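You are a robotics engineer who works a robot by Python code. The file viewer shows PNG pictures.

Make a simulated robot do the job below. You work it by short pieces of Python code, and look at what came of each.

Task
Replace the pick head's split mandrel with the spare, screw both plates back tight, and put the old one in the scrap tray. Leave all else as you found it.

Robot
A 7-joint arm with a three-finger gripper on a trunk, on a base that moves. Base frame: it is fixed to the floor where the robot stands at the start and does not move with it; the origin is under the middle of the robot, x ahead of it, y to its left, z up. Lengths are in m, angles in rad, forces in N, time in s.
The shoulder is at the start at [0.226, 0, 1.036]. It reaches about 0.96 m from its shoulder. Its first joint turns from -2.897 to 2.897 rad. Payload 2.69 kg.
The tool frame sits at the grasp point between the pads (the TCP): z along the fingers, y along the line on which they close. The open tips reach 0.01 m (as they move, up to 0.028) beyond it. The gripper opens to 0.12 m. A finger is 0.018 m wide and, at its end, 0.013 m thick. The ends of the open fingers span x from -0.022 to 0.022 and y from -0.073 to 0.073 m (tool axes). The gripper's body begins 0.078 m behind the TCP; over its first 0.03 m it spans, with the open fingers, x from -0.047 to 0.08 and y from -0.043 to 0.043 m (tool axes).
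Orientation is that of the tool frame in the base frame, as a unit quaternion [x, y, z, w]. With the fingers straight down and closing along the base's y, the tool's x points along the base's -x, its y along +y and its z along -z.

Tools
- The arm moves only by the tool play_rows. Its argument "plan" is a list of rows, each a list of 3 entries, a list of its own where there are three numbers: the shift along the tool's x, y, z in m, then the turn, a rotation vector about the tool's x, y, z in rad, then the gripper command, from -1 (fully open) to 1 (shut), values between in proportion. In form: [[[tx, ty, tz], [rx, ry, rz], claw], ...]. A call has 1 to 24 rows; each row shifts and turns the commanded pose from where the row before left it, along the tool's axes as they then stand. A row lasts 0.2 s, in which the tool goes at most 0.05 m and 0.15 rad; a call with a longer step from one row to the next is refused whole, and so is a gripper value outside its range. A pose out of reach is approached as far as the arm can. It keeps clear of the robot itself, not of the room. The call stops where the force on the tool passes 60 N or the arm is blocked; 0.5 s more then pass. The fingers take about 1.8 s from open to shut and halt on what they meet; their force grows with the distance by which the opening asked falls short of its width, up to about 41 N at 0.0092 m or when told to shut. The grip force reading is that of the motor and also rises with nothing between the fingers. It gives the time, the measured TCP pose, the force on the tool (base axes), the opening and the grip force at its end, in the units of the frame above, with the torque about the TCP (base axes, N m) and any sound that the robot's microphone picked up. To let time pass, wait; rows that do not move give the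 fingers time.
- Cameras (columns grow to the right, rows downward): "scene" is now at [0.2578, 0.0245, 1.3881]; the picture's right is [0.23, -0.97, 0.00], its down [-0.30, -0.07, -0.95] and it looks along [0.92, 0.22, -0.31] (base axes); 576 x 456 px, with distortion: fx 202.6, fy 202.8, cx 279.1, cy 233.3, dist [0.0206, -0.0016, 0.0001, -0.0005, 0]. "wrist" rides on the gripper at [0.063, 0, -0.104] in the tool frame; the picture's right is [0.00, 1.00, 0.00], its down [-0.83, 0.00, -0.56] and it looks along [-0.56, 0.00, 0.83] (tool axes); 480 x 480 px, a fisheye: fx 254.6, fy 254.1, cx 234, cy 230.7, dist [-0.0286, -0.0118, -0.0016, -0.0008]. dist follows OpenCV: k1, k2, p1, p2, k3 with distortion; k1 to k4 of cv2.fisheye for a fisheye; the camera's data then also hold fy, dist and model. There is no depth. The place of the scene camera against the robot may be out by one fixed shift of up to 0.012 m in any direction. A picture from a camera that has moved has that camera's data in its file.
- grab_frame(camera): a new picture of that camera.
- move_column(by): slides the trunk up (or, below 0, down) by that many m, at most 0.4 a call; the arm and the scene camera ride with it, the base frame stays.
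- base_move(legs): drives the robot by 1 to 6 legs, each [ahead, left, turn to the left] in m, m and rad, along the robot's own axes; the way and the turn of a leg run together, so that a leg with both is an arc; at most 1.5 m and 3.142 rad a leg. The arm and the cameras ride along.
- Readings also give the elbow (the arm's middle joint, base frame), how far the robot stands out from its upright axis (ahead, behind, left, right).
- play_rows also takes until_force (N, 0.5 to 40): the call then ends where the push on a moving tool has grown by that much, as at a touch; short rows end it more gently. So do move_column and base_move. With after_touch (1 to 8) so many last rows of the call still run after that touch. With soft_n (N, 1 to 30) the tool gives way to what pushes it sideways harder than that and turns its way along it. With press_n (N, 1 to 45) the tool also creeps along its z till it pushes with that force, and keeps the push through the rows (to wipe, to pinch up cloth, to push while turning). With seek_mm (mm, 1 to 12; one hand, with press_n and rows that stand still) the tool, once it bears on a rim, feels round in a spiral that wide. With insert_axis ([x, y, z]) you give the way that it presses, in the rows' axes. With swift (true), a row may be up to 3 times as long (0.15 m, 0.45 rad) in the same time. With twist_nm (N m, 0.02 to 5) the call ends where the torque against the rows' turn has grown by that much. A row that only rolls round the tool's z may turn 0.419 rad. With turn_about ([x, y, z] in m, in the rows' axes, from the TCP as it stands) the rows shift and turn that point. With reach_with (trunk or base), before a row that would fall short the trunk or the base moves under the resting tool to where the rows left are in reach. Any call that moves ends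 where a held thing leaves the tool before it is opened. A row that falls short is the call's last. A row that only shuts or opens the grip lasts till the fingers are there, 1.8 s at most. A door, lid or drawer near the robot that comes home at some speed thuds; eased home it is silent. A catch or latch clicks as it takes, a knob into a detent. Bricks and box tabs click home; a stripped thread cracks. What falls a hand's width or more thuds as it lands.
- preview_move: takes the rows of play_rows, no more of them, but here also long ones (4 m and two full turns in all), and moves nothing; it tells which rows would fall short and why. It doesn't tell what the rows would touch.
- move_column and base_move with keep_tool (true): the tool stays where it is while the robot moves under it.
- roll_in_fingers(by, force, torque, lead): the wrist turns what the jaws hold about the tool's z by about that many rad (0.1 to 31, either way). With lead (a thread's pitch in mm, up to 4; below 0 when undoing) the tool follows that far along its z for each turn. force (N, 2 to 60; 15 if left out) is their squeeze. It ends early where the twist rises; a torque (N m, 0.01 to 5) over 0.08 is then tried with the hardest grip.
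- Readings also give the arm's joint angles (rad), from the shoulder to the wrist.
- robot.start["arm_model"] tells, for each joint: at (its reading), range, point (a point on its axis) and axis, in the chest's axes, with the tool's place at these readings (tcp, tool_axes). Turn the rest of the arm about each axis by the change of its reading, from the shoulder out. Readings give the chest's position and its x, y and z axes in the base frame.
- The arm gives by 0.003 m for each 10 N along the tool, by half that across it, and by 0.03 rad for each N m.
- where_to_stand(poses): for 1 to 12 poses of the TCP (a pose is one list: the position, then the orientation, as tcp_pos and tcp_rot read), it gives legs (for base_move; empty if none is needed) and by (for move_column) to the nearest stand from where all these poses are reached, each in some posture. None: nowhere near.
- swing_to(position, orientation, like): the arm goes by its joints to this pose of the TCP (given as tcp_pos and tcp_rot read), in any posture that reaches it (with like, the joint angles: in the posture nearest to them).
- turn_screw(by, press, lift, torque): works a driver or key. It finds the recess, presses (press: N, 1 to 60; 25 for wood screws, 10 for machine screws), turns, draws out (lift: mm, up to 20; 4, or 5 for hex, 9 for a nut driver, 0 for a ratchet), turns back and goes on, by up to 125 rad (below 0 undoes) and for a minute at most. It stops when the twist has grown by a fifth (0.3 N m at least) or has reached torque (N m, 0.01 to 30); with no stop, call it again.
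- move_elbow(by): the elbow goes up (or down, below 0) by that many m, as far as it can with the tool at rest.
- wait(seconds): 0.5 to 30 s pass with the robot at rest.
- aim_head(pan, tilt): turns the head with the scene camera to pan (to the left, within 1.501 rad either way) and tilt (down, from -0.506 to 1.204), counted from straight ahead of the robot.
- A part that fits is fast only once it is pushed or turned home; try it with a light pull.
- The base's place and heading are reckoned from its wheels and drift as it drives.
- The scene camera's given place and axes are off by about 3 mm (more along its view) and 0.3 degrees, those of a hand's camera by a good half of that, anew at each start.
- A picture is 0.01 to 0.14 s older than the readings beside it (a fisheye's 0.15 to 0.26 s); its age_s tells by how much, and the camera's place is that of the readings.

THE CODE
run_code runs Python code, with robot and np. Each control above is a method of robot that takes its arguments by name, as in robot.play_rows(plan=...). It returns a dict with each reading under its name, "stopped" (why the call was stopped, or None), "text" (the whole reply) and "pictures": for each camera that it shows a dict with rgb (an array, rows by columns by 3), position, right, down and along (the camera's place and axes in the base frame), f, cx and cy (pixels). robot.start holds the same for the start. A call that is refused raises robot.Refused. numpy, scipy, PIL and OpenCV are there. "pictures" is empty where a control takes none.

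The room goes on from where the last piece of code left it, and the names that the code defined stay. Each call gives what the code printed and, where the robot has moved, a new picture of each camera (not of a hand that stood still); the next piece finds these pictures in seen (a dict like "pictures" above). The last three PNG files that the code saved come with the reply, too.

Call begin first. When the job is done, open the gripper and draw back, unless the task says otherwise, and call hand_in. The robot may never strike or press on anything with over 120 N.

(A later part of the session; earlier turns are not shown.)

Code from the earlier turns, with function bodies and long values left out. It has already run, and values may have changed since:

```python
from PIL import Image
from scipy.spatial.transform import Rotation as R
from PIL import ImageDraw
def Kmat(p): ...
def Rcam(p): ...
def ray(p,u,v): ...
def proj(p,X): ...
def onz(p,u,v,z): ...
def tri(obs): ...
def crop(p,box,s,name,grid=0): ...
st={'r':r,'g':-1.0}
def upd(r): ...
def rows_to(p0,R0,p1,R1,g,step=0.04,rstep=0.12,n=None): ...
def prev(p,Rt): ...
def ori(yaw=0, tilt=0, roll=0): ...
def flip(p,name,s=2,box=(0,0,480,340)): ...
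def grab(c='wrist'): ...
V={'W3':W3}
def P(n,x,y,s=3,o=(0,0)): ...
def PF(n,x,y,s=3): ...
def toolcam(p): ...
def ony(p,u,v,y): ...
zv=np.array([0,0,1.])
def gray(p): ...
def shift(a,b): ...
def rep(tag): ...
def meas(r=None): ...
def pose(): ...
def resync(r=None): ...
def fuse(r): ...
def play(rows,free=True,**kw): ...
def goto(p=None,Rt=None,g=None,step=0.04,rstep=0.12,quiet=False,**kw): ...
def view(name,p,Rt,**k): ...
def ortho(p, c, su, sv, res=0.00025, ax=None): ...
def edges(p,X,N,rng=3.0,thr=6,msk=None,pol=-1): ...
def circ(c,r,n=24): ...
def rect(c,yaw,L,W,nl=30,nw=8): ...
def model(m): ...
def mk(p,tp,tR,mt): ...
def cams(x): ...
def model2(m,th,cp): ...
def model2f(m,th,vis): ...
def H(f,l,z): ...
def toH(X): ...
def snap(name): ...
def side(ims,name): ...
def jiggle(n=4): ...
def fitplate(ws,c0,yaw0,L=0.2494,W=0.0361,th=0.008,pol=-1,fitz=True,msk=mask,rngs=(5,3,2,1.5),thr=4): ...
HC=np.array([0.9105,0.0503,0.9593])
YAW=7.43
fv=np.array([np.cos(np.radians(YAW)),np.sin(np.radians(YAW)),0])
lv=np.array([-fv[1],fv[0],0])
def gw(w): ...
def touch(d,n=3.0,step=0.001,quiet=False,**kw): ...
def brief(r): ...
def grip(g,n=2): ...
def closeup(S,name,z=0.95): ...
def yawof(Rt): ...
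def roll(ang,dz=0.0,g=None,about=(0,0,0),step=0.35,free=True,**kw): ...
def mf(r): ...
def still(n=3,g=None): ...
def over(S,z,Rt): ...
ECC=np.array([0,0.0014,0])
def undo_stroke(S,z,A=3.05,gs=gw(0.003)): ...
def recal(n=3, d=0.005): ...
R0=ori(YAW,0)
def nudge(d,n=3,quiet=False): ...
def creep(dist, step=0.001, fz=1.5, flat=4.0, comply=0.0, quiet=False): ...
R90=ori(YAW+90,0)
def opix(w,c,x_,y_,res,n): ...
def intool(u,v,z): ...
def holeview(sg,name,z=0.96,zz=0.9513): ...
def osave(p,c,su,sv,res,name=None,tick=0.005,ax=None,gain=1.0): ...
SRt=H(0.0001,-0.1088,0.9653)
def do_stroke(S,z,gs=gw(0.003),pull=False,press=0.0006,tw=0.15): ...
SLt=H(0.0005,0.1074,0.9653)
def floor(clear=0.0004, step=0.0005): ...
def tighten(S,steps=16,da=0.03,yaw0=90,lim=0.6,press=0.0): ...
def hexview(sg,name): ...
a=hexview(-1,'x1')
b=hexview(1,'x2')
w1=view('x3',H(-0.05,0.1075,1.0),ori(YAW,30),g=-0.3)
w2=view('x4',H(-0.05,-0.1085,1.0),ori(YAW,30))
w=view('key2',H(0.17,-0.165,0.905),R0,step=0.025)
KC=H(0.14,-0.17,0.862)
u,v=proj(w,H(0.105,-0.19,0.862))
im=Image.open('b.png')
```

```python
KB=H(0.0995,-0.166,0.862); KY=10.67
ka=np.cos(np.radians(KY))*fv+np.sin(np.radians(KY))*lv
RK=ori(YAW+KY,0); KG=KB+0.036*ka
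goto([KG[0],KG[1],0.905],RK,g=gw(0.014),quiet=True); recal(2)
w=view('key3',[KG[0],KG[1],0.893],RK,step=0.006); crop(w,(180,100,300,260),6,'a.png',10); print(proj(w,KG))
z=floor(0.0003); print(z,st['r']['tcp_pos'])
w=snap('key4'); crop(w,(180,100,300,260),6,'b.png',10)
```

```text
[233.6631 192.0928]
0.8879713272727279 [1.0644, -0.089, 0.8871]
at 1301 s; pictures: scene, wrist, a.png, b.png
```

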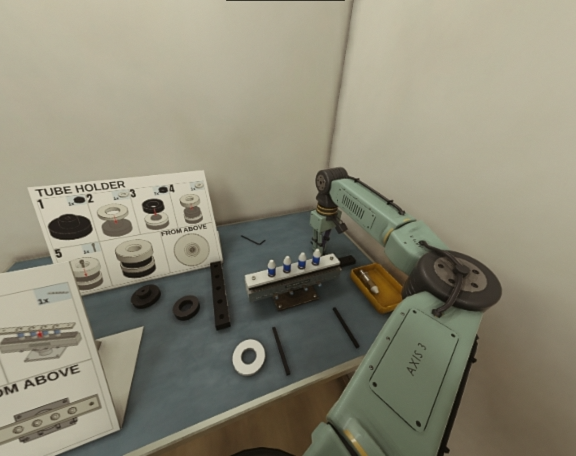

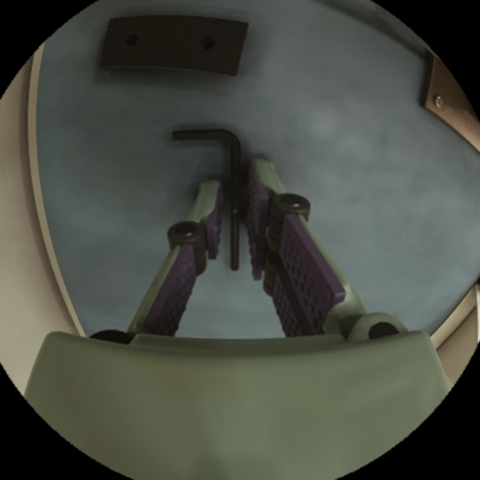

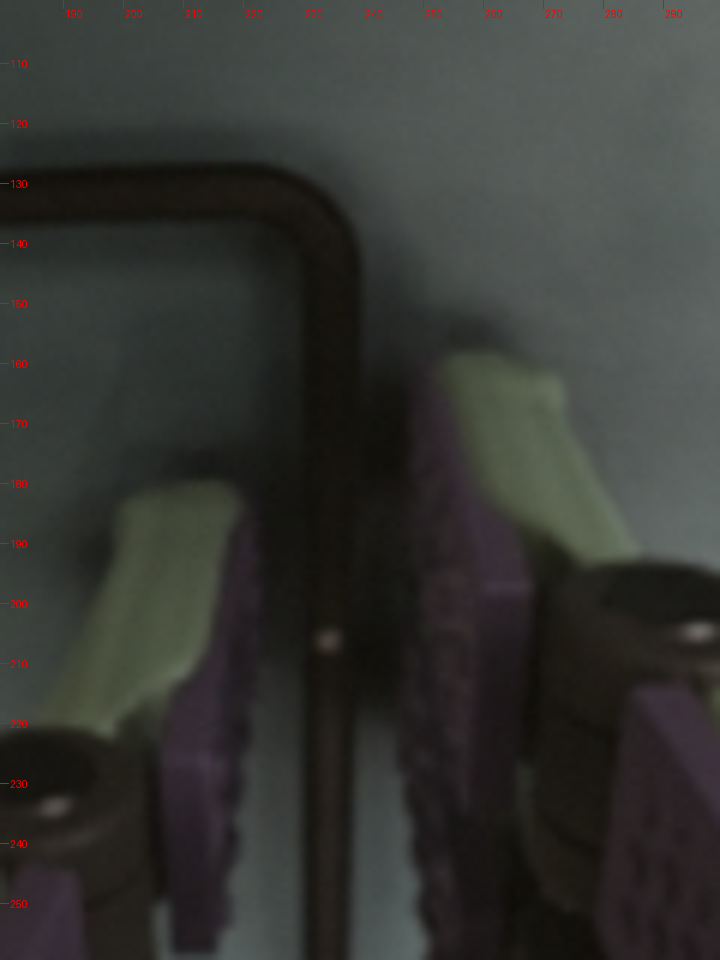

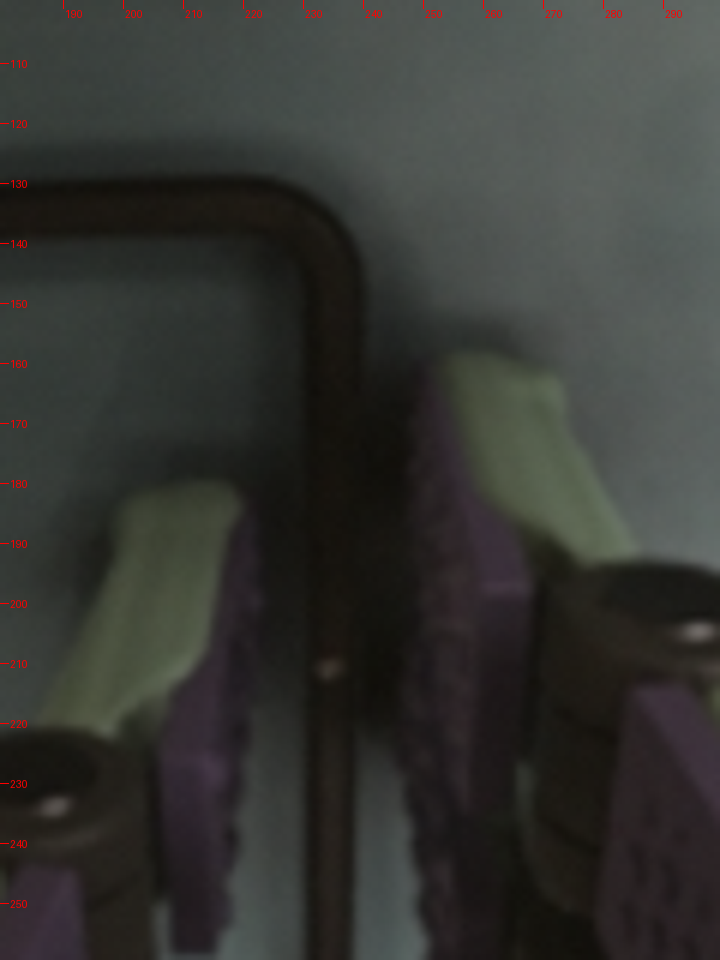

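```python
still(3,gw(0.009)); z=floor(0.0,0.0003); print(z)
r=still(3,gw(0.002)); brief(r)
w=snap('key5')
nudge([0,0,0.003]); nudge([0,0,0.007])
w=snap('key6')
ims=[Image.fromarray(np.clip(V[n]['rgb']*2.0,0,255).astype(np.uint8)).crop((160,110,290,280)).resize((650,850),Image.BICUBIC) for n in('key5','key6')]; side(ims,'a.png')
```

```text
0.887586127272728
t 1307.0 H [ 0.1334 -0.1578  0.8903] rot [-0.16, 0.987, 0.001, -0.001] F [-1.0, -0.5, 5.9] T [0.0, 0.0, 0.0] w 0.0 ff 34.7 q7 -0.12 ['mean force: [-0.16, -0.03, 3.96]', 'stops so far: 1, the hardest at 65 N']
cmd [ 0.1349 -0.159   0.8906] meas [ 0.1349 -0.1596  0.8922] F(f,l,z) [-0.2  0.2  0.8] T [-0.02, -0.02, -0.01] w 0.0 
cmd [ 0.1335 -0.1583  0.8973] meas [ 0.1335 -0.1583  0.8973] F(f,l,z) [-0.1  0.1  1.1] T [0.01, -0.05, -0.01] w 0.0 stopped in row 3: the held thing left the tool; the commanded pose is now the measured one
at 1310 s; pictures: scene, wrist, a.png
```

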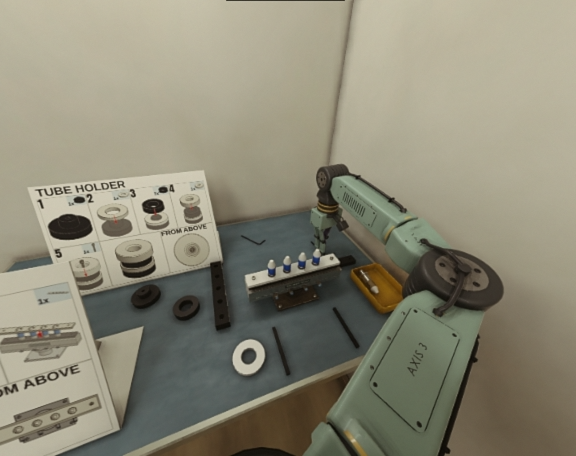

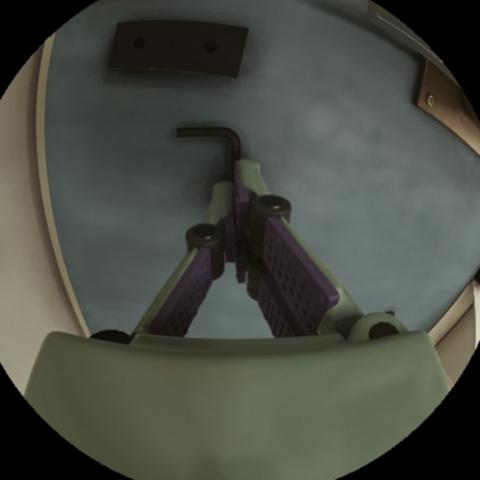

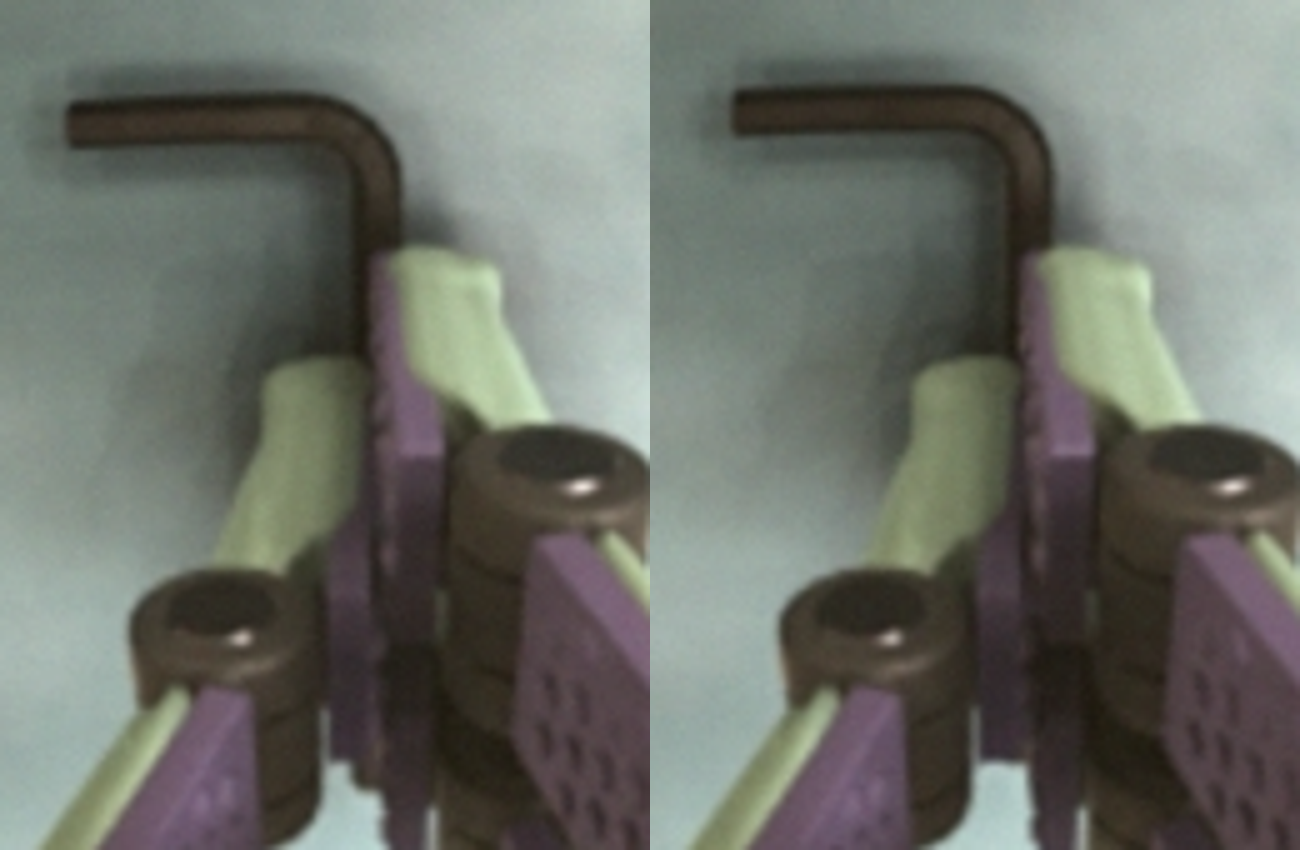

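```python
still(3,gw(0.012)); recal(2)
goto([KG[0],KG[1],0.892],RK,quiet=True)
w=snap('key7'); 
for i in range(16):
    f=nudge([0,0,-0.0007],3,quiet=True)
    if f[2]>4: break
brief(st['r'])
for wd in (0.008,0.0048):
    r=play([[[0,0,0.0001],[0,0,0],gw(wd)]]*5+[[[0,0,0],[0,0,0],gw(wd)]]*3,free=False); brief(r)
w=snap('key8'); brief(st['r'])
ims=[Image.fromarray(np.clip(V[n]['rgb']*2.0,0,255).astype(np.uint8)).crop((160,110,290,280)).resize((650,850),Image.BICUBIC) for n in('key7','key8')]; side(ims,'a.png')
```

```text
t 1321.1 H [ 0.1336 -0.1591  0.8869] rot [-0.156, 0.988, -0.001, 0.0] F [-0.4, 0.5, 4.8] T [-0.01, -0.04, 0.07] w 0.0118 ff 0.0 q7 -0.11 ['mean force: [0.15, 0.02, 4.54]', 'stops so far: 1, the hardest at 65 N']
t 1323.1 H [ 0.1339 -0.1604  0.8863] rot [-0.156, 0.988, -0.001, 0.0] F [0.5, 0.1, 3.1] T [0.01, 0.02, -0.02] w 0.0075 ff 0.0 q7 -0.112 ['mean force: [0.13, 0.64, 3.48]', 'stops so far: 1, the hardest at 65 N']
t 1325.1 H [ 0.1338 -0.1601  0.8861] rot [-0.156, 0.988, -0.001, 0.0] F [-0.1, 0.4, 3.1] T [0.0, 0.05, 0.01] w 0.0063 ff 26.9 q7 -0.11 ['mean force: [0.43, 0.29, 4.28]', 'stops so far: 1, the hardest at 65 N']
t 1325.6 H [ 0.1338 -0.1601  0.8861] rot [-0.156, 0.988, -0.001, 0.0] F [1.0, -0.6, 4.5] T [-0.03, 0.04, 0.03] w 0.0063 ff 26.3 q7 -0.11 ['mean force: [-0.12, 0.06, 4.28]', 'stops so far: 1, the hardest at 65 N']
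at 1326 s; pictures: scene, wrist, a.png
```

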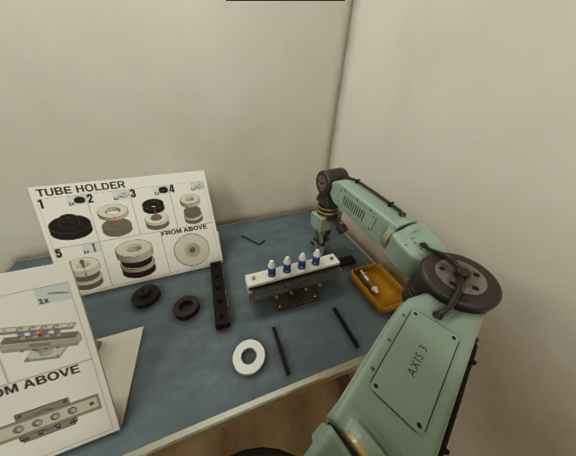

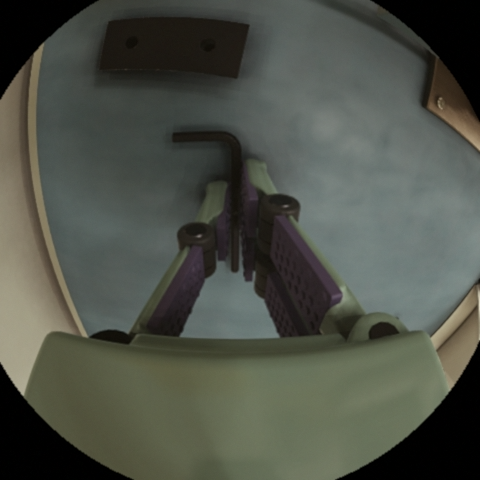

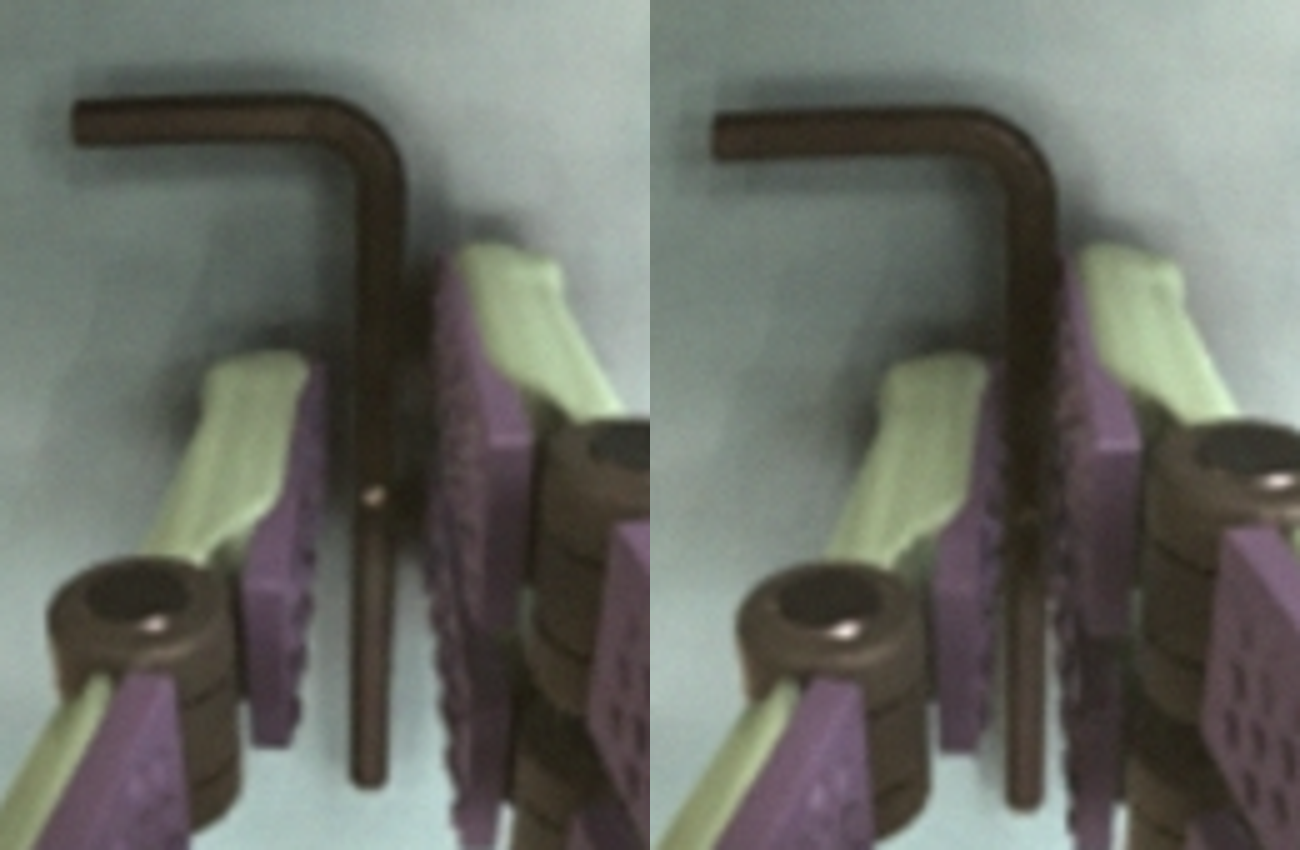

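```python
nudge([0,0,0.003]); nudge([0,0,0.004])
w=snap('key9')
for i in range(3): r=upd(robot.wait(seconds=3)); print(r['width'],r['finger_force'])
w=snap('key10')
ims=[Image.fromarray(np.clip(V[n]['rgb']*2.0,0,255).astype(np.uint8)).crop((160,110,290,280)).resize((650,850),Image.BICUBIC) for n in('key9','key10')]; side(ims,'a.png')
```

```text
cmd [ 0.1348 -0.1596  0.8882] meas [ 0.1336 -0.1601  0.8865] F(f,l,z) [ 0.  -0.1 -0.2] T [0.02, 0.01, -0.02] w 0.0063 
cmd [ 0.1348 -0.1596  0.8922] meas [ 0.1339 -0.16    0.892 ] F(f,l,z) [-0.1  0.1 -0.2] T [0.0, -0.01, 0.01] w 0.0063 
0.0063 25.8
0.0063 26.0
0.0063 25.9
at 1337 s; pictures: scene, wrist, a.png
```

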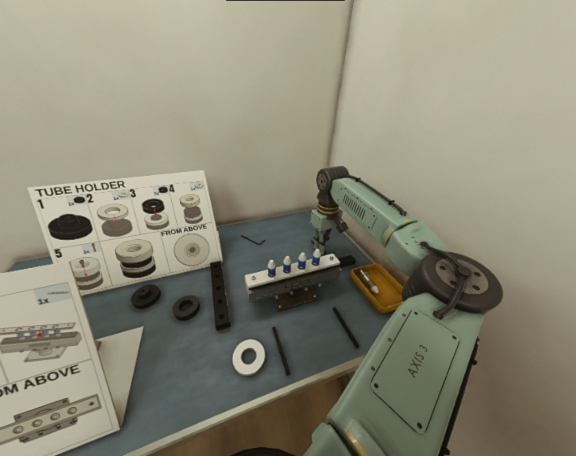

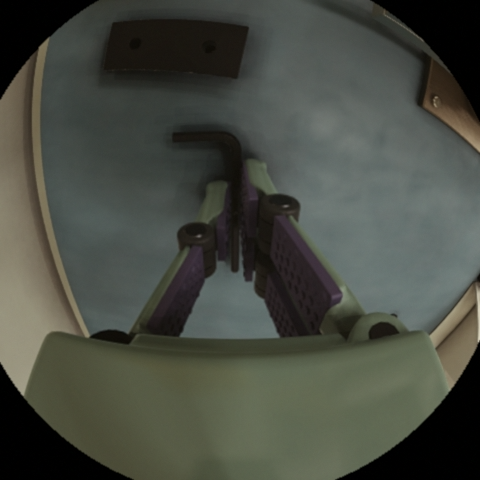

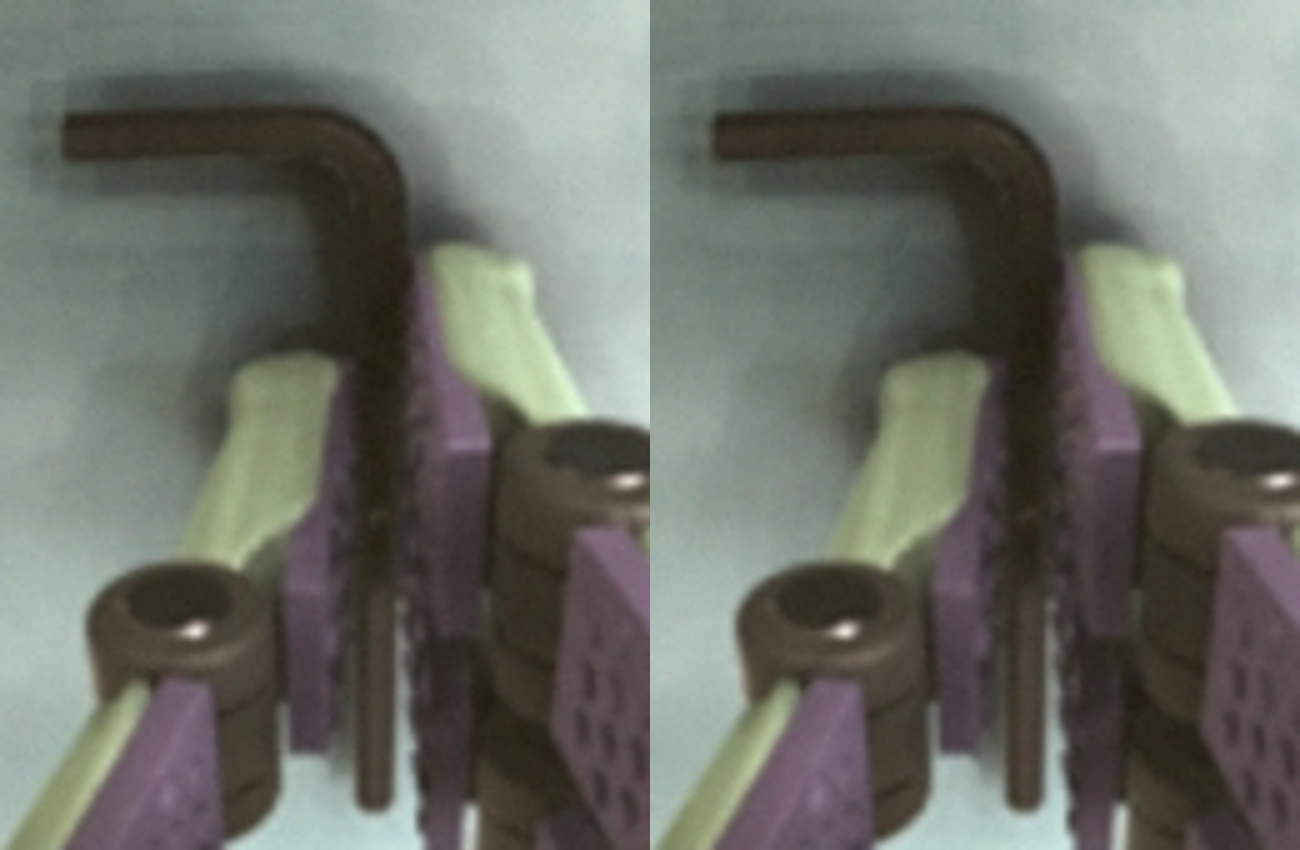

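```python
print('short arm',intool(200,136.3,0.0255),intool(173,137.5,0.0255),'long tip',intool(234.5,271,0.0255))
goto(H(0.135,-0.16,0.91),step=0.008,quiet=True)
goto(H(0.135,0.03,0.915),step=0.015,quiet=True)
goto(H(0.125,0.05,0.925),R90,step=0.015,rstep=0.07)
goto(H(0.10,0.10,0.925),step=0.015,quiet=True)
goto(H(0.075,0.19,0.925),step=0.012,quiet=True)
goto(H(-0.004,0.19,0.925),step=0.012); recal(2,0.004)
w=snap('rk1'); osave(w,H(-0.01,0.19,0.8835),0.12,0.09,0.00012,'a.png',gain=2.0); print(toH(st['p']))
```

```text
short arm [ 0.0352 -0.0183  0.0255] [ 0.0352 -0.0328  0.0255] long tip [-0.058   0.0002  0.0255]
t 1346.0 H [0.1254 0.0502 0.924 ] rot [0.753, -0.658, 0.0, -0.002] F [0.3, -1.0, -0.6] T [-0.04, 0.02, 0.01] w 0.0063 ff 26.0 q7 -0.949 ['stops so far: 1, the hardest at 65 N']
t 1351.1 H [-0.0051  0.1899  0.9245] rot [0.752, -0.659, 0.001, -0.002] F [0.4, -0.5, -0.3] T [0.02, 0.0, 0.05] w 0.0063 ff 26.4 q7 -0.415 ['stops so far: 1, the hardest at 65 N']
[-0.0047  0.19    0.9243]
at 1354 s; pictures: scene, wrist, a.png
```

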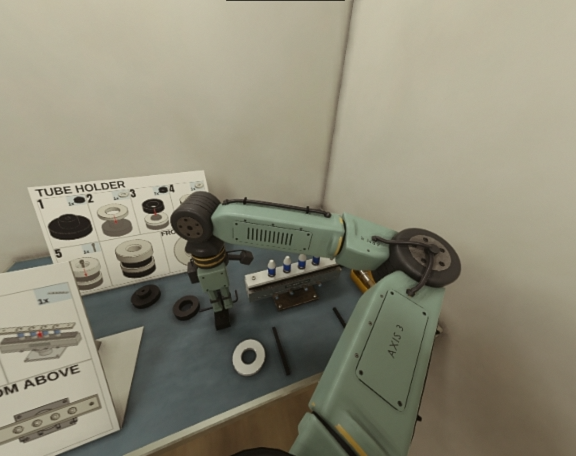

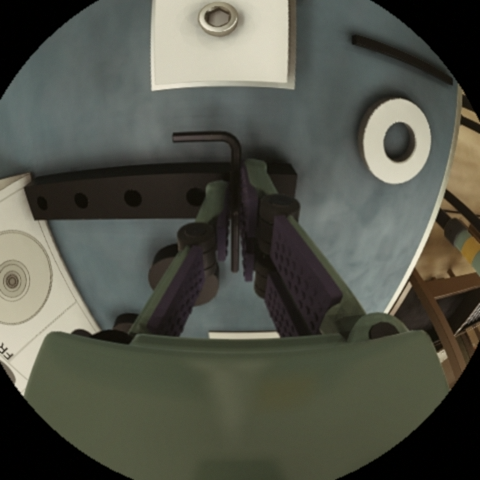

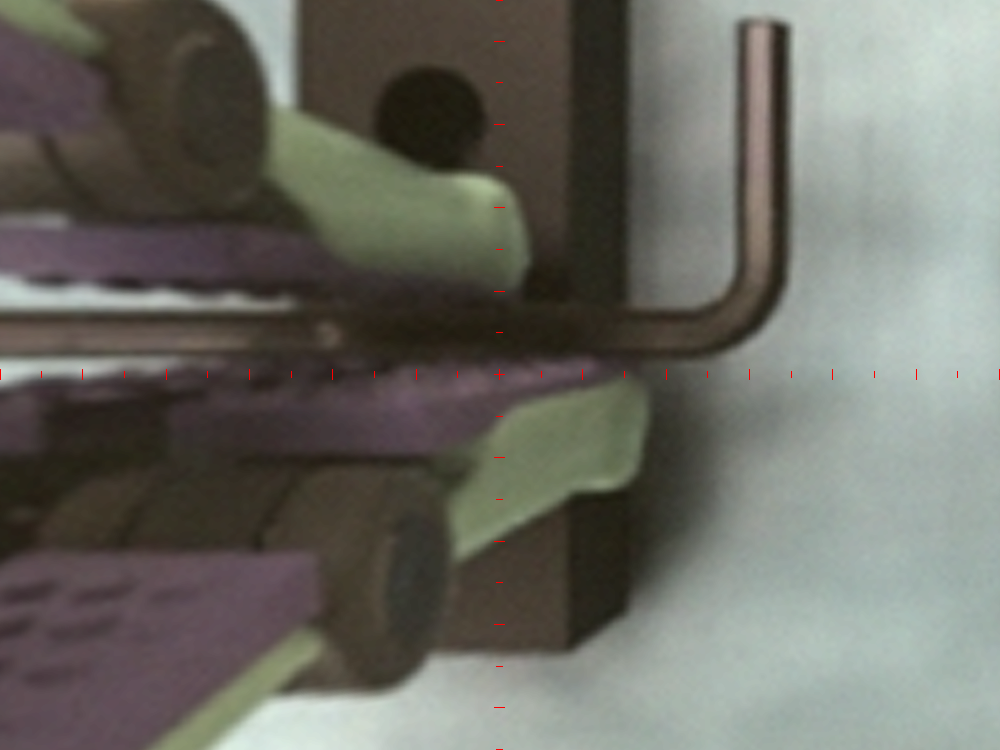

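```python
goto(H(-0.006,0.1878,0.915),step=0.005,quiet=True)
creep(0.012,0.0007,fz=1.0,quiet=True); nudge([0,0,0.0004],1); print(st['p'][2])
r=still(4,gw(0.0105)); brief(r); r=upd(robot.wait(seconds=1.5)); brief(r)
w=snap('rk2'); r=still(3,gw(0.016)); w2=snap('rk3')
ims=[Image.fromarray(np.clip(V[n]['rgb']*2.0,0,255).astype(np.uint8)).crop((160,110,290,280)).resize((650,850),Image.BICUBIC) for n in('rk2','rk3')]; side(ims,'a.png')
```

```text
cmd [-0.0059  0.1879  0.9075] meas [-0.0048  0.1887  0.9088] F(f,l,z) [ 0.4 -0.2  3.2] T [-0.01, -0.02, 0.0] w 0.0063 
cmd [-0.0059  0.1879  0.9079] meas [-0.0048  0.1887  0.9088] F(f,l,z) [-0.2 -0.1  2.4] T [0.01, 0.01, 0.0] w 0.0063 
0.9078999999999996
t 1364.6 H [-0.0043  0.1887  0.9094] rot [0.752, -0.659, 0.001, -0.002] F [1.1, 0.8, 4.1] T [-0.01, 0.01, -0.02] w 0.0109 ff 0.1 q7 -0.414 ['mean force: [1.19, 0.45, 3.7]', 'stops so far: 1, the hardest at 65 N']
t 1366.1 H [-0.0043  0.1887  0.9094] rot [0.752, -0.659, 0.001, -0.002] F [1.3, -0.4, 3.8] T [0.0, 0.01, 0.0] w 0.0109 ff 0.0 q7 -0.414 ['mean force: [1.67, -0.02, 4.01]', 'stops so far: 1, the hardest at 65 N']
at 1369 s; pictures: scene, wrist, a.png
```

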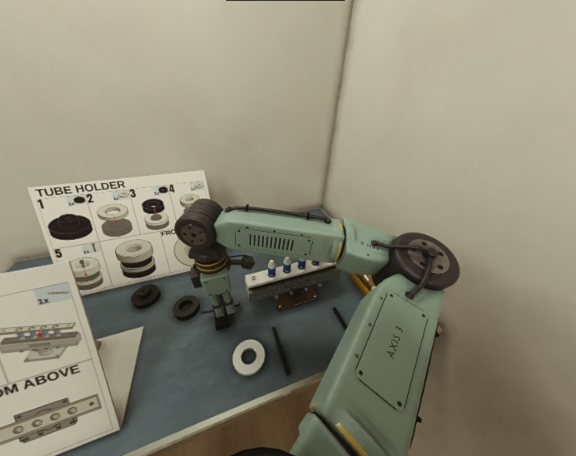

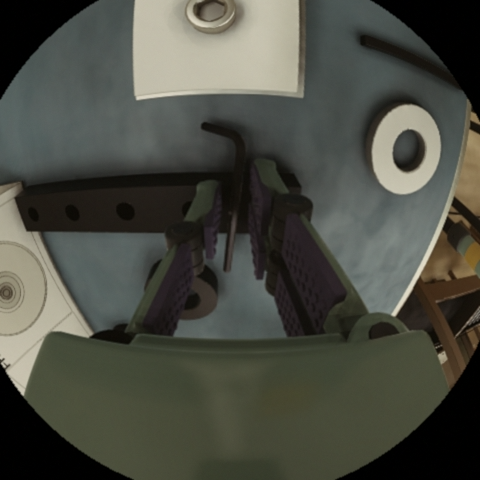

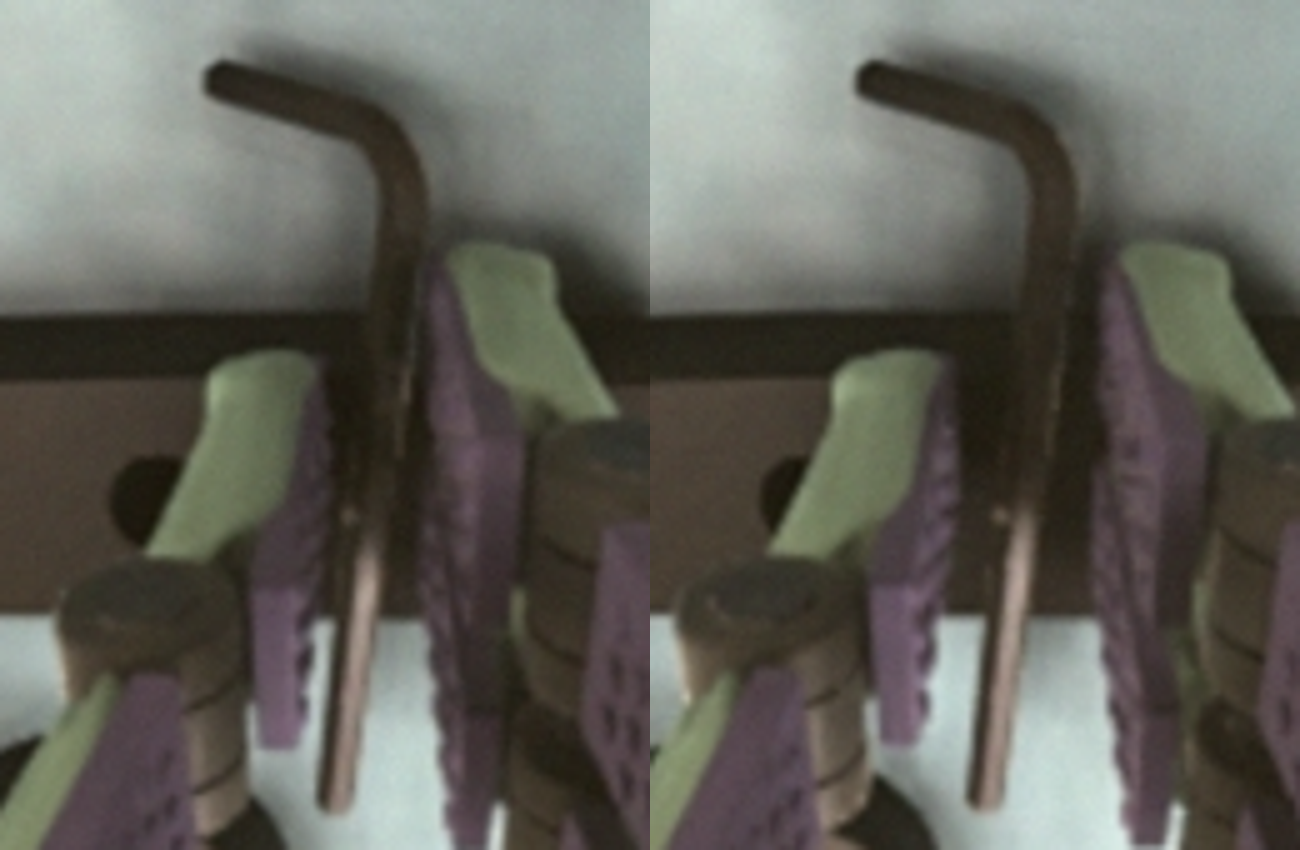

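```python
goto(st['p']*[1,1,0]+[0,0,0.96],step=0.008,quiet=True)
goto(st['p']*[1,1,0]+[0,0,1.06],step=0.03,quiet=True)
goto(H(0.10,0.12,1.06),R0,g=gw(0.05),quiet=True)
r=upd(robot.base_move(legs=[[-0.14,0,0]])); resync(r); print(r['text']); recal(3)
view('n1',H(0.03,0.05,1.05),R0); view('n2',H(0.0,0.07,1.05),R90); view('n3',H(0.04,-0.02,1.05),R0)
for ws in (['n1'],['n2'],['n3'],['n1','n2','n3']):
    y,n,e=fitplate([V[k] for k in ws],HC,np.radians(YAW),fitz=False); print(ws,toH(y[:3]),np.degrees(y[3]),n,e)
```

```text
time_s: 1376.4
tcp_pos: [0.8571, 0.1845, 1.0594]
tcp_rot: [-0.065, 0.998, 0.001, -0.001]
contact_force: [-0.5, 0.6, -0.1]
wrist_torque: [0.01, 0.01, 0.02]
width: 0.0499
finger_force: 0.1
joint angles: [0.934, 2.028, -1.281, 1.653, 2.065, -1.791, 0.714]
elbow: [0.6035, -0.0569, 1.1999]
trunk travel left (down, up): [-0.609, 0.004]
robot x, y, heading: [0.1608, 0.1745, 0.004]
stands out: [0.748, 0.306, 0.306, 0.309]
chest position: [0.2851, 0.1783, 1.0332]
chest axes: [[1.0, 0.0034, 0.0002], [-0.0034, 1.0, 0.0], [-0.0002, 0.0, 1.0]]
head pan, tilt: [-0.199, 0.648]
stops so far: 1, the hardest at 65 N
['n1'] [0.0034 0.0018 0.9593] 7.354441344213928 78 0.6594610947402051
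['n2'] [0.0018 0.0026 0.9593] 7.444196655161933 44 0.19437488265735786
['n3'] [0.0023 0.002  0.9593] 7.463157681235415 55 0.18919673790308641
['n1', 'n2', 'n3'] [0.0023 0.0021 0.9593] 7.560632722906973 147 0.45253305274808037
at 1389 s; pictures: scene, wrist
```

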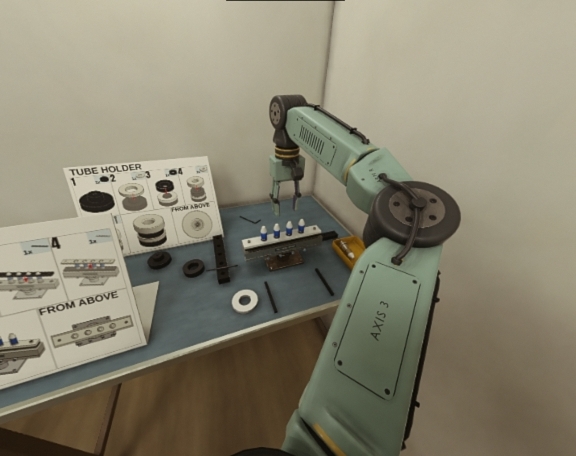

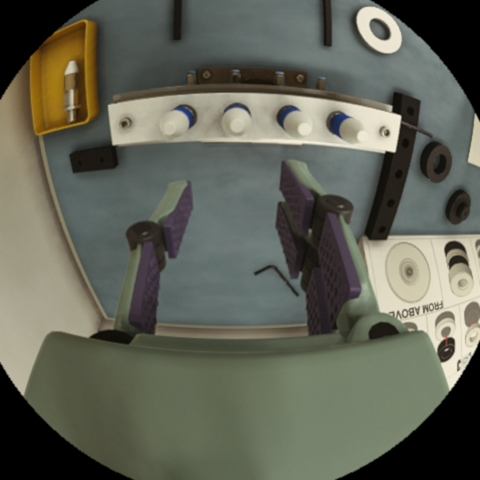

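```python
HC_old=HC.copy(); HC=H(0.0022,0.0018,0.9593)
goto(H(0.05,0.19,1.05),R0,quiet=True)
w1=view('ka',H(0.055,0.19,0.95),R0,step=0.02)
goto(H(0.0,0.2,0.98),quiet=True)
w2=view('kb',H(0.0,0.2,0.96),R90,g=gw(0.06)); 
w3=view('kc',H(-0.07,0.19,0.95),R0,step=0.02)
c_=H(0.0,0.19,0.8835)
im=Image.new('RGB',(1200,1500))
for i,k in enumerate((w1,w2,w3)): im.paste(osave(k,c_,0.12,0.05,0.0001,gain=2.0),(0,500*i))
im.save('a.png')
```

```text
at 1401 s; pictures: scene, wrist, a.png
```

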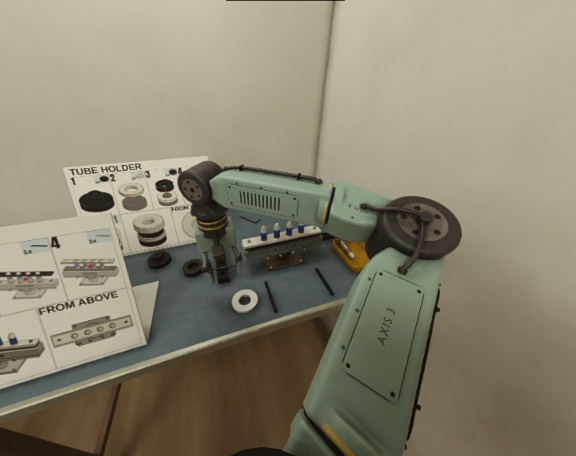

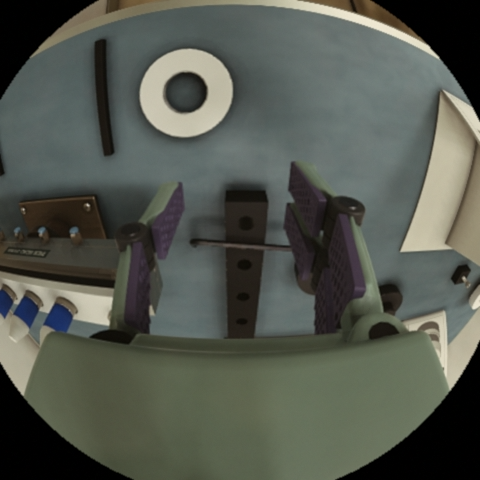

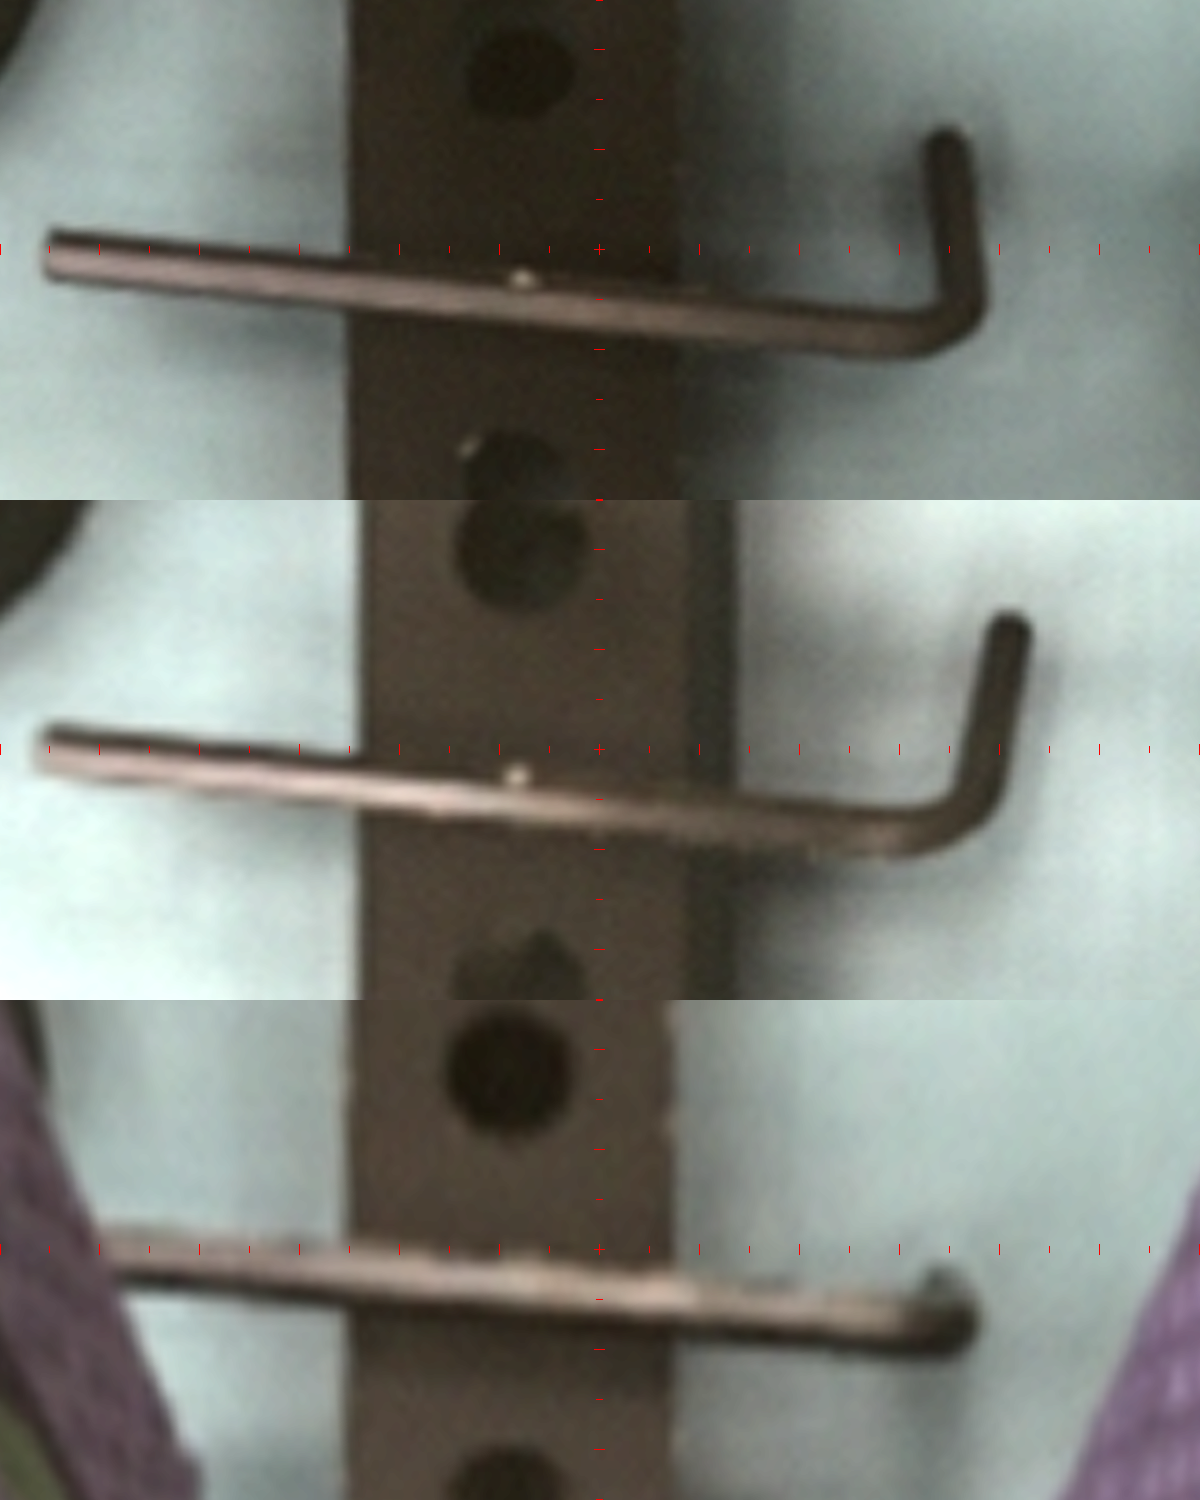

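```python
def op(w,x_,y_): 
    X=c_+(x_-599.5)*0.0001*(-lv)+(y_-249.5)*0.0001*(-fv); u,v=proj(w,X); return (w,u,v)
tip,e=tri([op(w1,945,150),op(w2,1008,135),op(w3,940,285)]); print(toH(tip),e)
mid,e=tri([op(w1,600,308),op(w2,600,303),op(w3,600,302)]); print(toH(mid),e)
Kb=H(-0.009,0.1532,0.8835); La=np.sin(np.radians(5.6))*fv+np.cos(np.radians(5.6))*lv
d=tip-Kb; print('along long',d@La,'len',np.linalg.norm(d-(d@La)*La),'incl',np.degrees(np.arcsin(-d[2]/np.linalg.norm(d-(d@La)*La))))
def keyframe(La,inc):
    h=np.cross(La,zv); z_=np.cos(np.radians(inc))*h-np.sin(np.radians(inc))*zv; x_=-La
    return R.from_matrix(np.array([x_,np.cross(z_,x_),z_]).T)
RG=keyframe(La,41); print(RG.as_matrix())
def tcp_for(Kb,RG,a,dep): return Kb-RG.apply([a,0,0.028-dep])
print(toH(tcp_for(Kb,RG,0.003,0.012)))
goto(H(-0.07,0.18,0.99),R90,g=gw(0.012),quiet=True)
prev(tcp_for(Kb,RG,0.003,-0.04),RG); prev(tcp_for(Kb,RG,0.003,0.012),RG)
```

```text
[0.0127 0.1513 0.8617] [array([0.1, 0.4]), array([0.1, 0.6]), array([-0.6, -0.2])]
[-0.0056  0.1899  0.8838] [array([-0.1,  0.4]), array([0.3, 0.1]), array([-0. , -0.1])]
along long 0.00018613608424316225 len 0.030790409664714493 incl 44.96395655739513
[[ 0.0319 -0.6557  0.7543]
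 [-0.9995 -0.021   0.0241]
 [ 0.     -0.7547 -0.6561]]
[-0.0207  0.1574  0.894 ]
every row is in reach
every row is in reach
at 1404 s; pictures: scene, wrist
```

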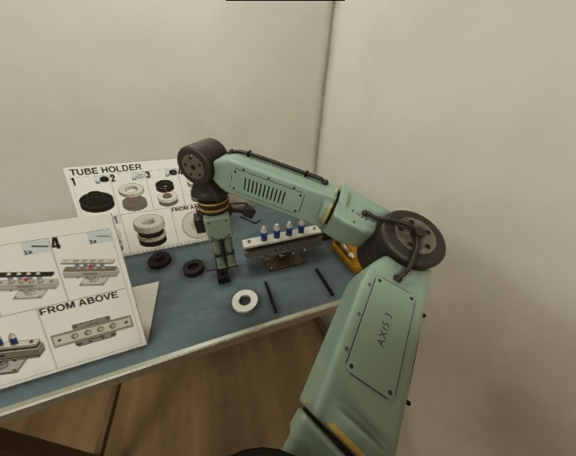

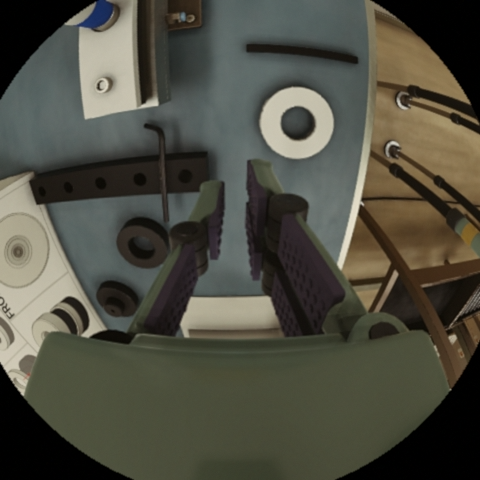

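```python
RG=keyframe(La,43); Kb=H(-0.0091,0.1532,0.8837)
goto(tcp_for(Kb,RG,0.003,-0.05),RG,step=0.02,rstep=0.08); print(st['r']['joint angles'],st['r']['elbow']); recal(3)
w=view('rg1',tcp_for(Kb,RG,0.003,-0.008),RG,step=0.008)
def keyover(w,Kb,La,Sd,name,box=(170,110,310,290),s=6,gain=2.0):
    im=Image.fromarray(np.clip(w['rgb']*gain,0,255).astype(np.uint8)).crop(box); im=im.resize((im.width*s,im.height*s),Image.BICUBIC); d=ImageDraw.Draw(im)
    pts=[Kb+La*a for a in np.arange(0.008,0.094,0.0085)]+[Kb+Sd*b for b in (0.008,0.016,0.025,0.0334)]
    for u,v in proj(w,np.array(pts)):
        X,Y=(u-box[0]+.5)*s,(v-box[1]+.5)*s; d.ellipse([X-2,Y-2,X+2,Y+2],fill='red')
    if name: im.save(name)
    return im
keyover(w,Kb,La,RG.apply([0,0,1]),'a.png'); brief(st['r'])
```

```text
t 1406.7 H [-0.0647  0.1607  0.938 ] rot [0.658, -0.639, 0.278, -0.285] F [-0.5, 0.8, 0.2] T [0.01, -0.02, 0.0] w 0.0119 ff 0.1 q7 -0.208 ['stops so far: 1, the hardest at 65 N']
[1.216, 1.663, -1.351, 2.548, 1.007, -1.419, -0.208] [0.5404, -0.1405, 1.0729]
t 1412.6 H [-0.0352  0.1587  0.909 ] rot [0.659, -0.638, 0.278, -0.286] F [0.9, 0.1, 0.0] T [0.0, -0.02, 0.03] w 0.0119 ff 0.1 q7 -0.218 ['mean force: [0.01, -0.21, -0.61]', 'stops so far: 1, the hardest at 65 N']
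at 1413 s; pictures: scene, wrist, a.png
```

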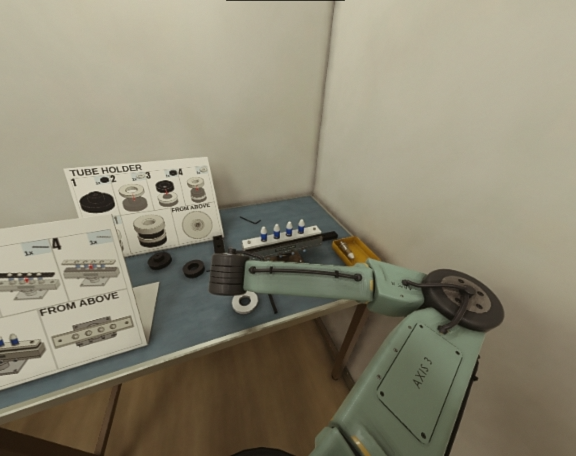

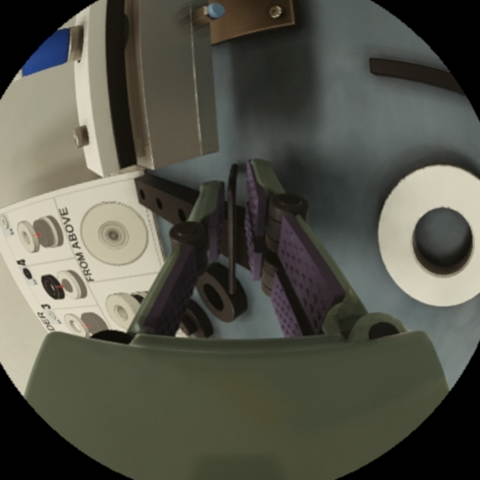

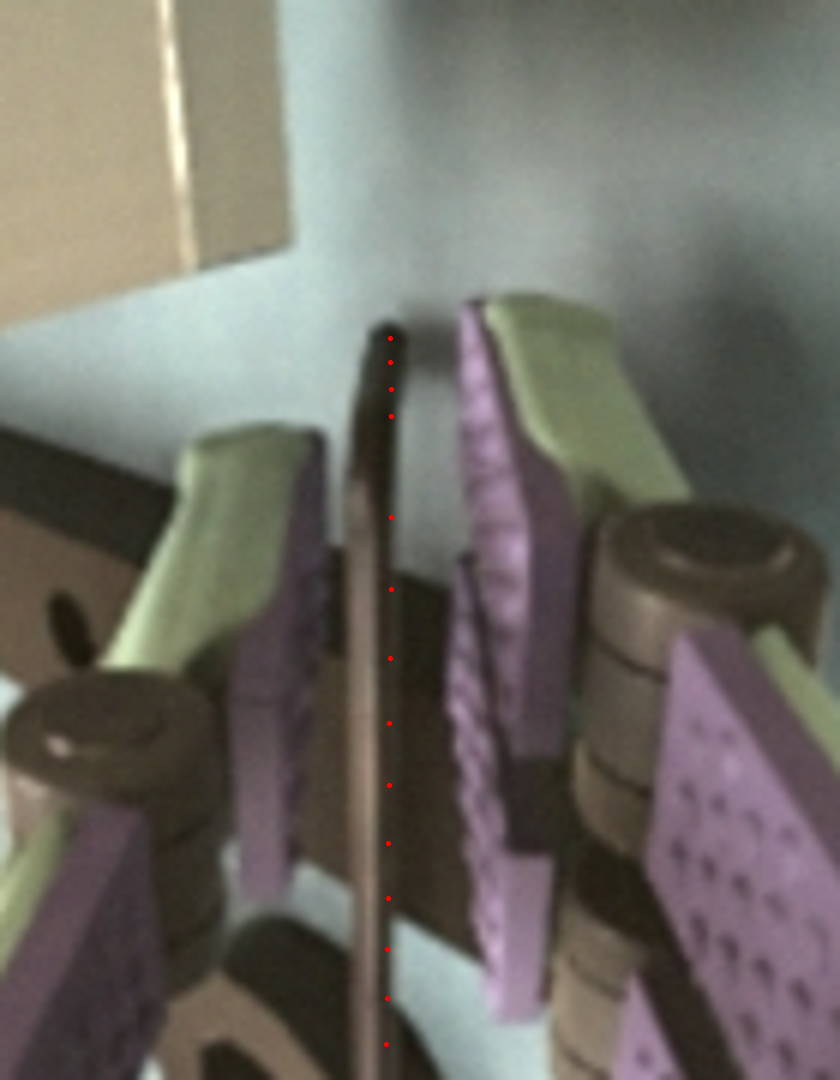

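```python
Kb=Kb+RG.apply([0,-0.0021,0]); RG=keyframe(La,46)
w=view('rg2',tcp_for(Kb,RG,0.003,-0.004),RG,step=0.004)
a=keyover(w,Kb,La,RG.apply([0,0,1]),None)
for i in range(8):
    f=nudge(RG.apply([0,0,0.002]),2)
    if np.linalg.norm(f)>1.5: break
w=snap('rg3'); b=keyover(w,Kb,La,RG.apply([0,0,1]),None); side([a,b],'a.png')
```

```text
cmd [-0.0282  0.158   0.9068] meas [-0.0272  0.1582  0.9066] F(f,l,z) [ 0.2 -0.   0.1] T [-0.03, -0.02, 0.0] w 0.0119 
cmd [-0.0268  0.1578  0.9053] meas [-0.0275  0.1584  0.9039] F(f,l,z) [ 0.1 -0.3 -0.6] T [0.02, -0.03, 0.03] w 0.0119 
cmd [-0.0254  0.1577  0.9039] meas [-0.0249  0.1571  0.9031] F(f,l,z) [ 0.2 -0.  -0.3] T [0.04, 0.0, -0.02] w 0.0119 
cmd [-0.024   0.1576  0.9024] meas [-0.0236  0.157   0.9017] F(f,l,z) [ 0.3 -0.3  0. ] T [0.0, -0.01, -0.01] w 0.0119 
cmd [-0.0226  0.1574  0.901 ] meas [-0.021   0.1573  0.9011] F(f,l,z) [-0.5  0.2 -0.3] T [-0.01, 0.02, 0.01] w 0.0119 
cmd [-0.0213  0.1573  0.8996] meas [-0.0209  0.1573  0.8998] F(f,l,z) [ 0.1 -0.2  0.2] T [0.01, 0.03, -0.01] w 0.0119 
cmd [-0.0199  0.1572  0.8981] meas [-0.0198  0.1575  0.8973] F(f,l,z) [ 0.  -0.2  0.4] T [0.02, 0.02, 0.02] w 0.0119 
cmd [-0.0185  0.157   0.8967] meas [-0.0176  0.1573  0.8975] F(f,l,z) [ 0.   0.  -0.1] T [0.01, -0.02, -0.01] w 0.0119
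at 1420 s; pictures: scene, wrist, a.png
```

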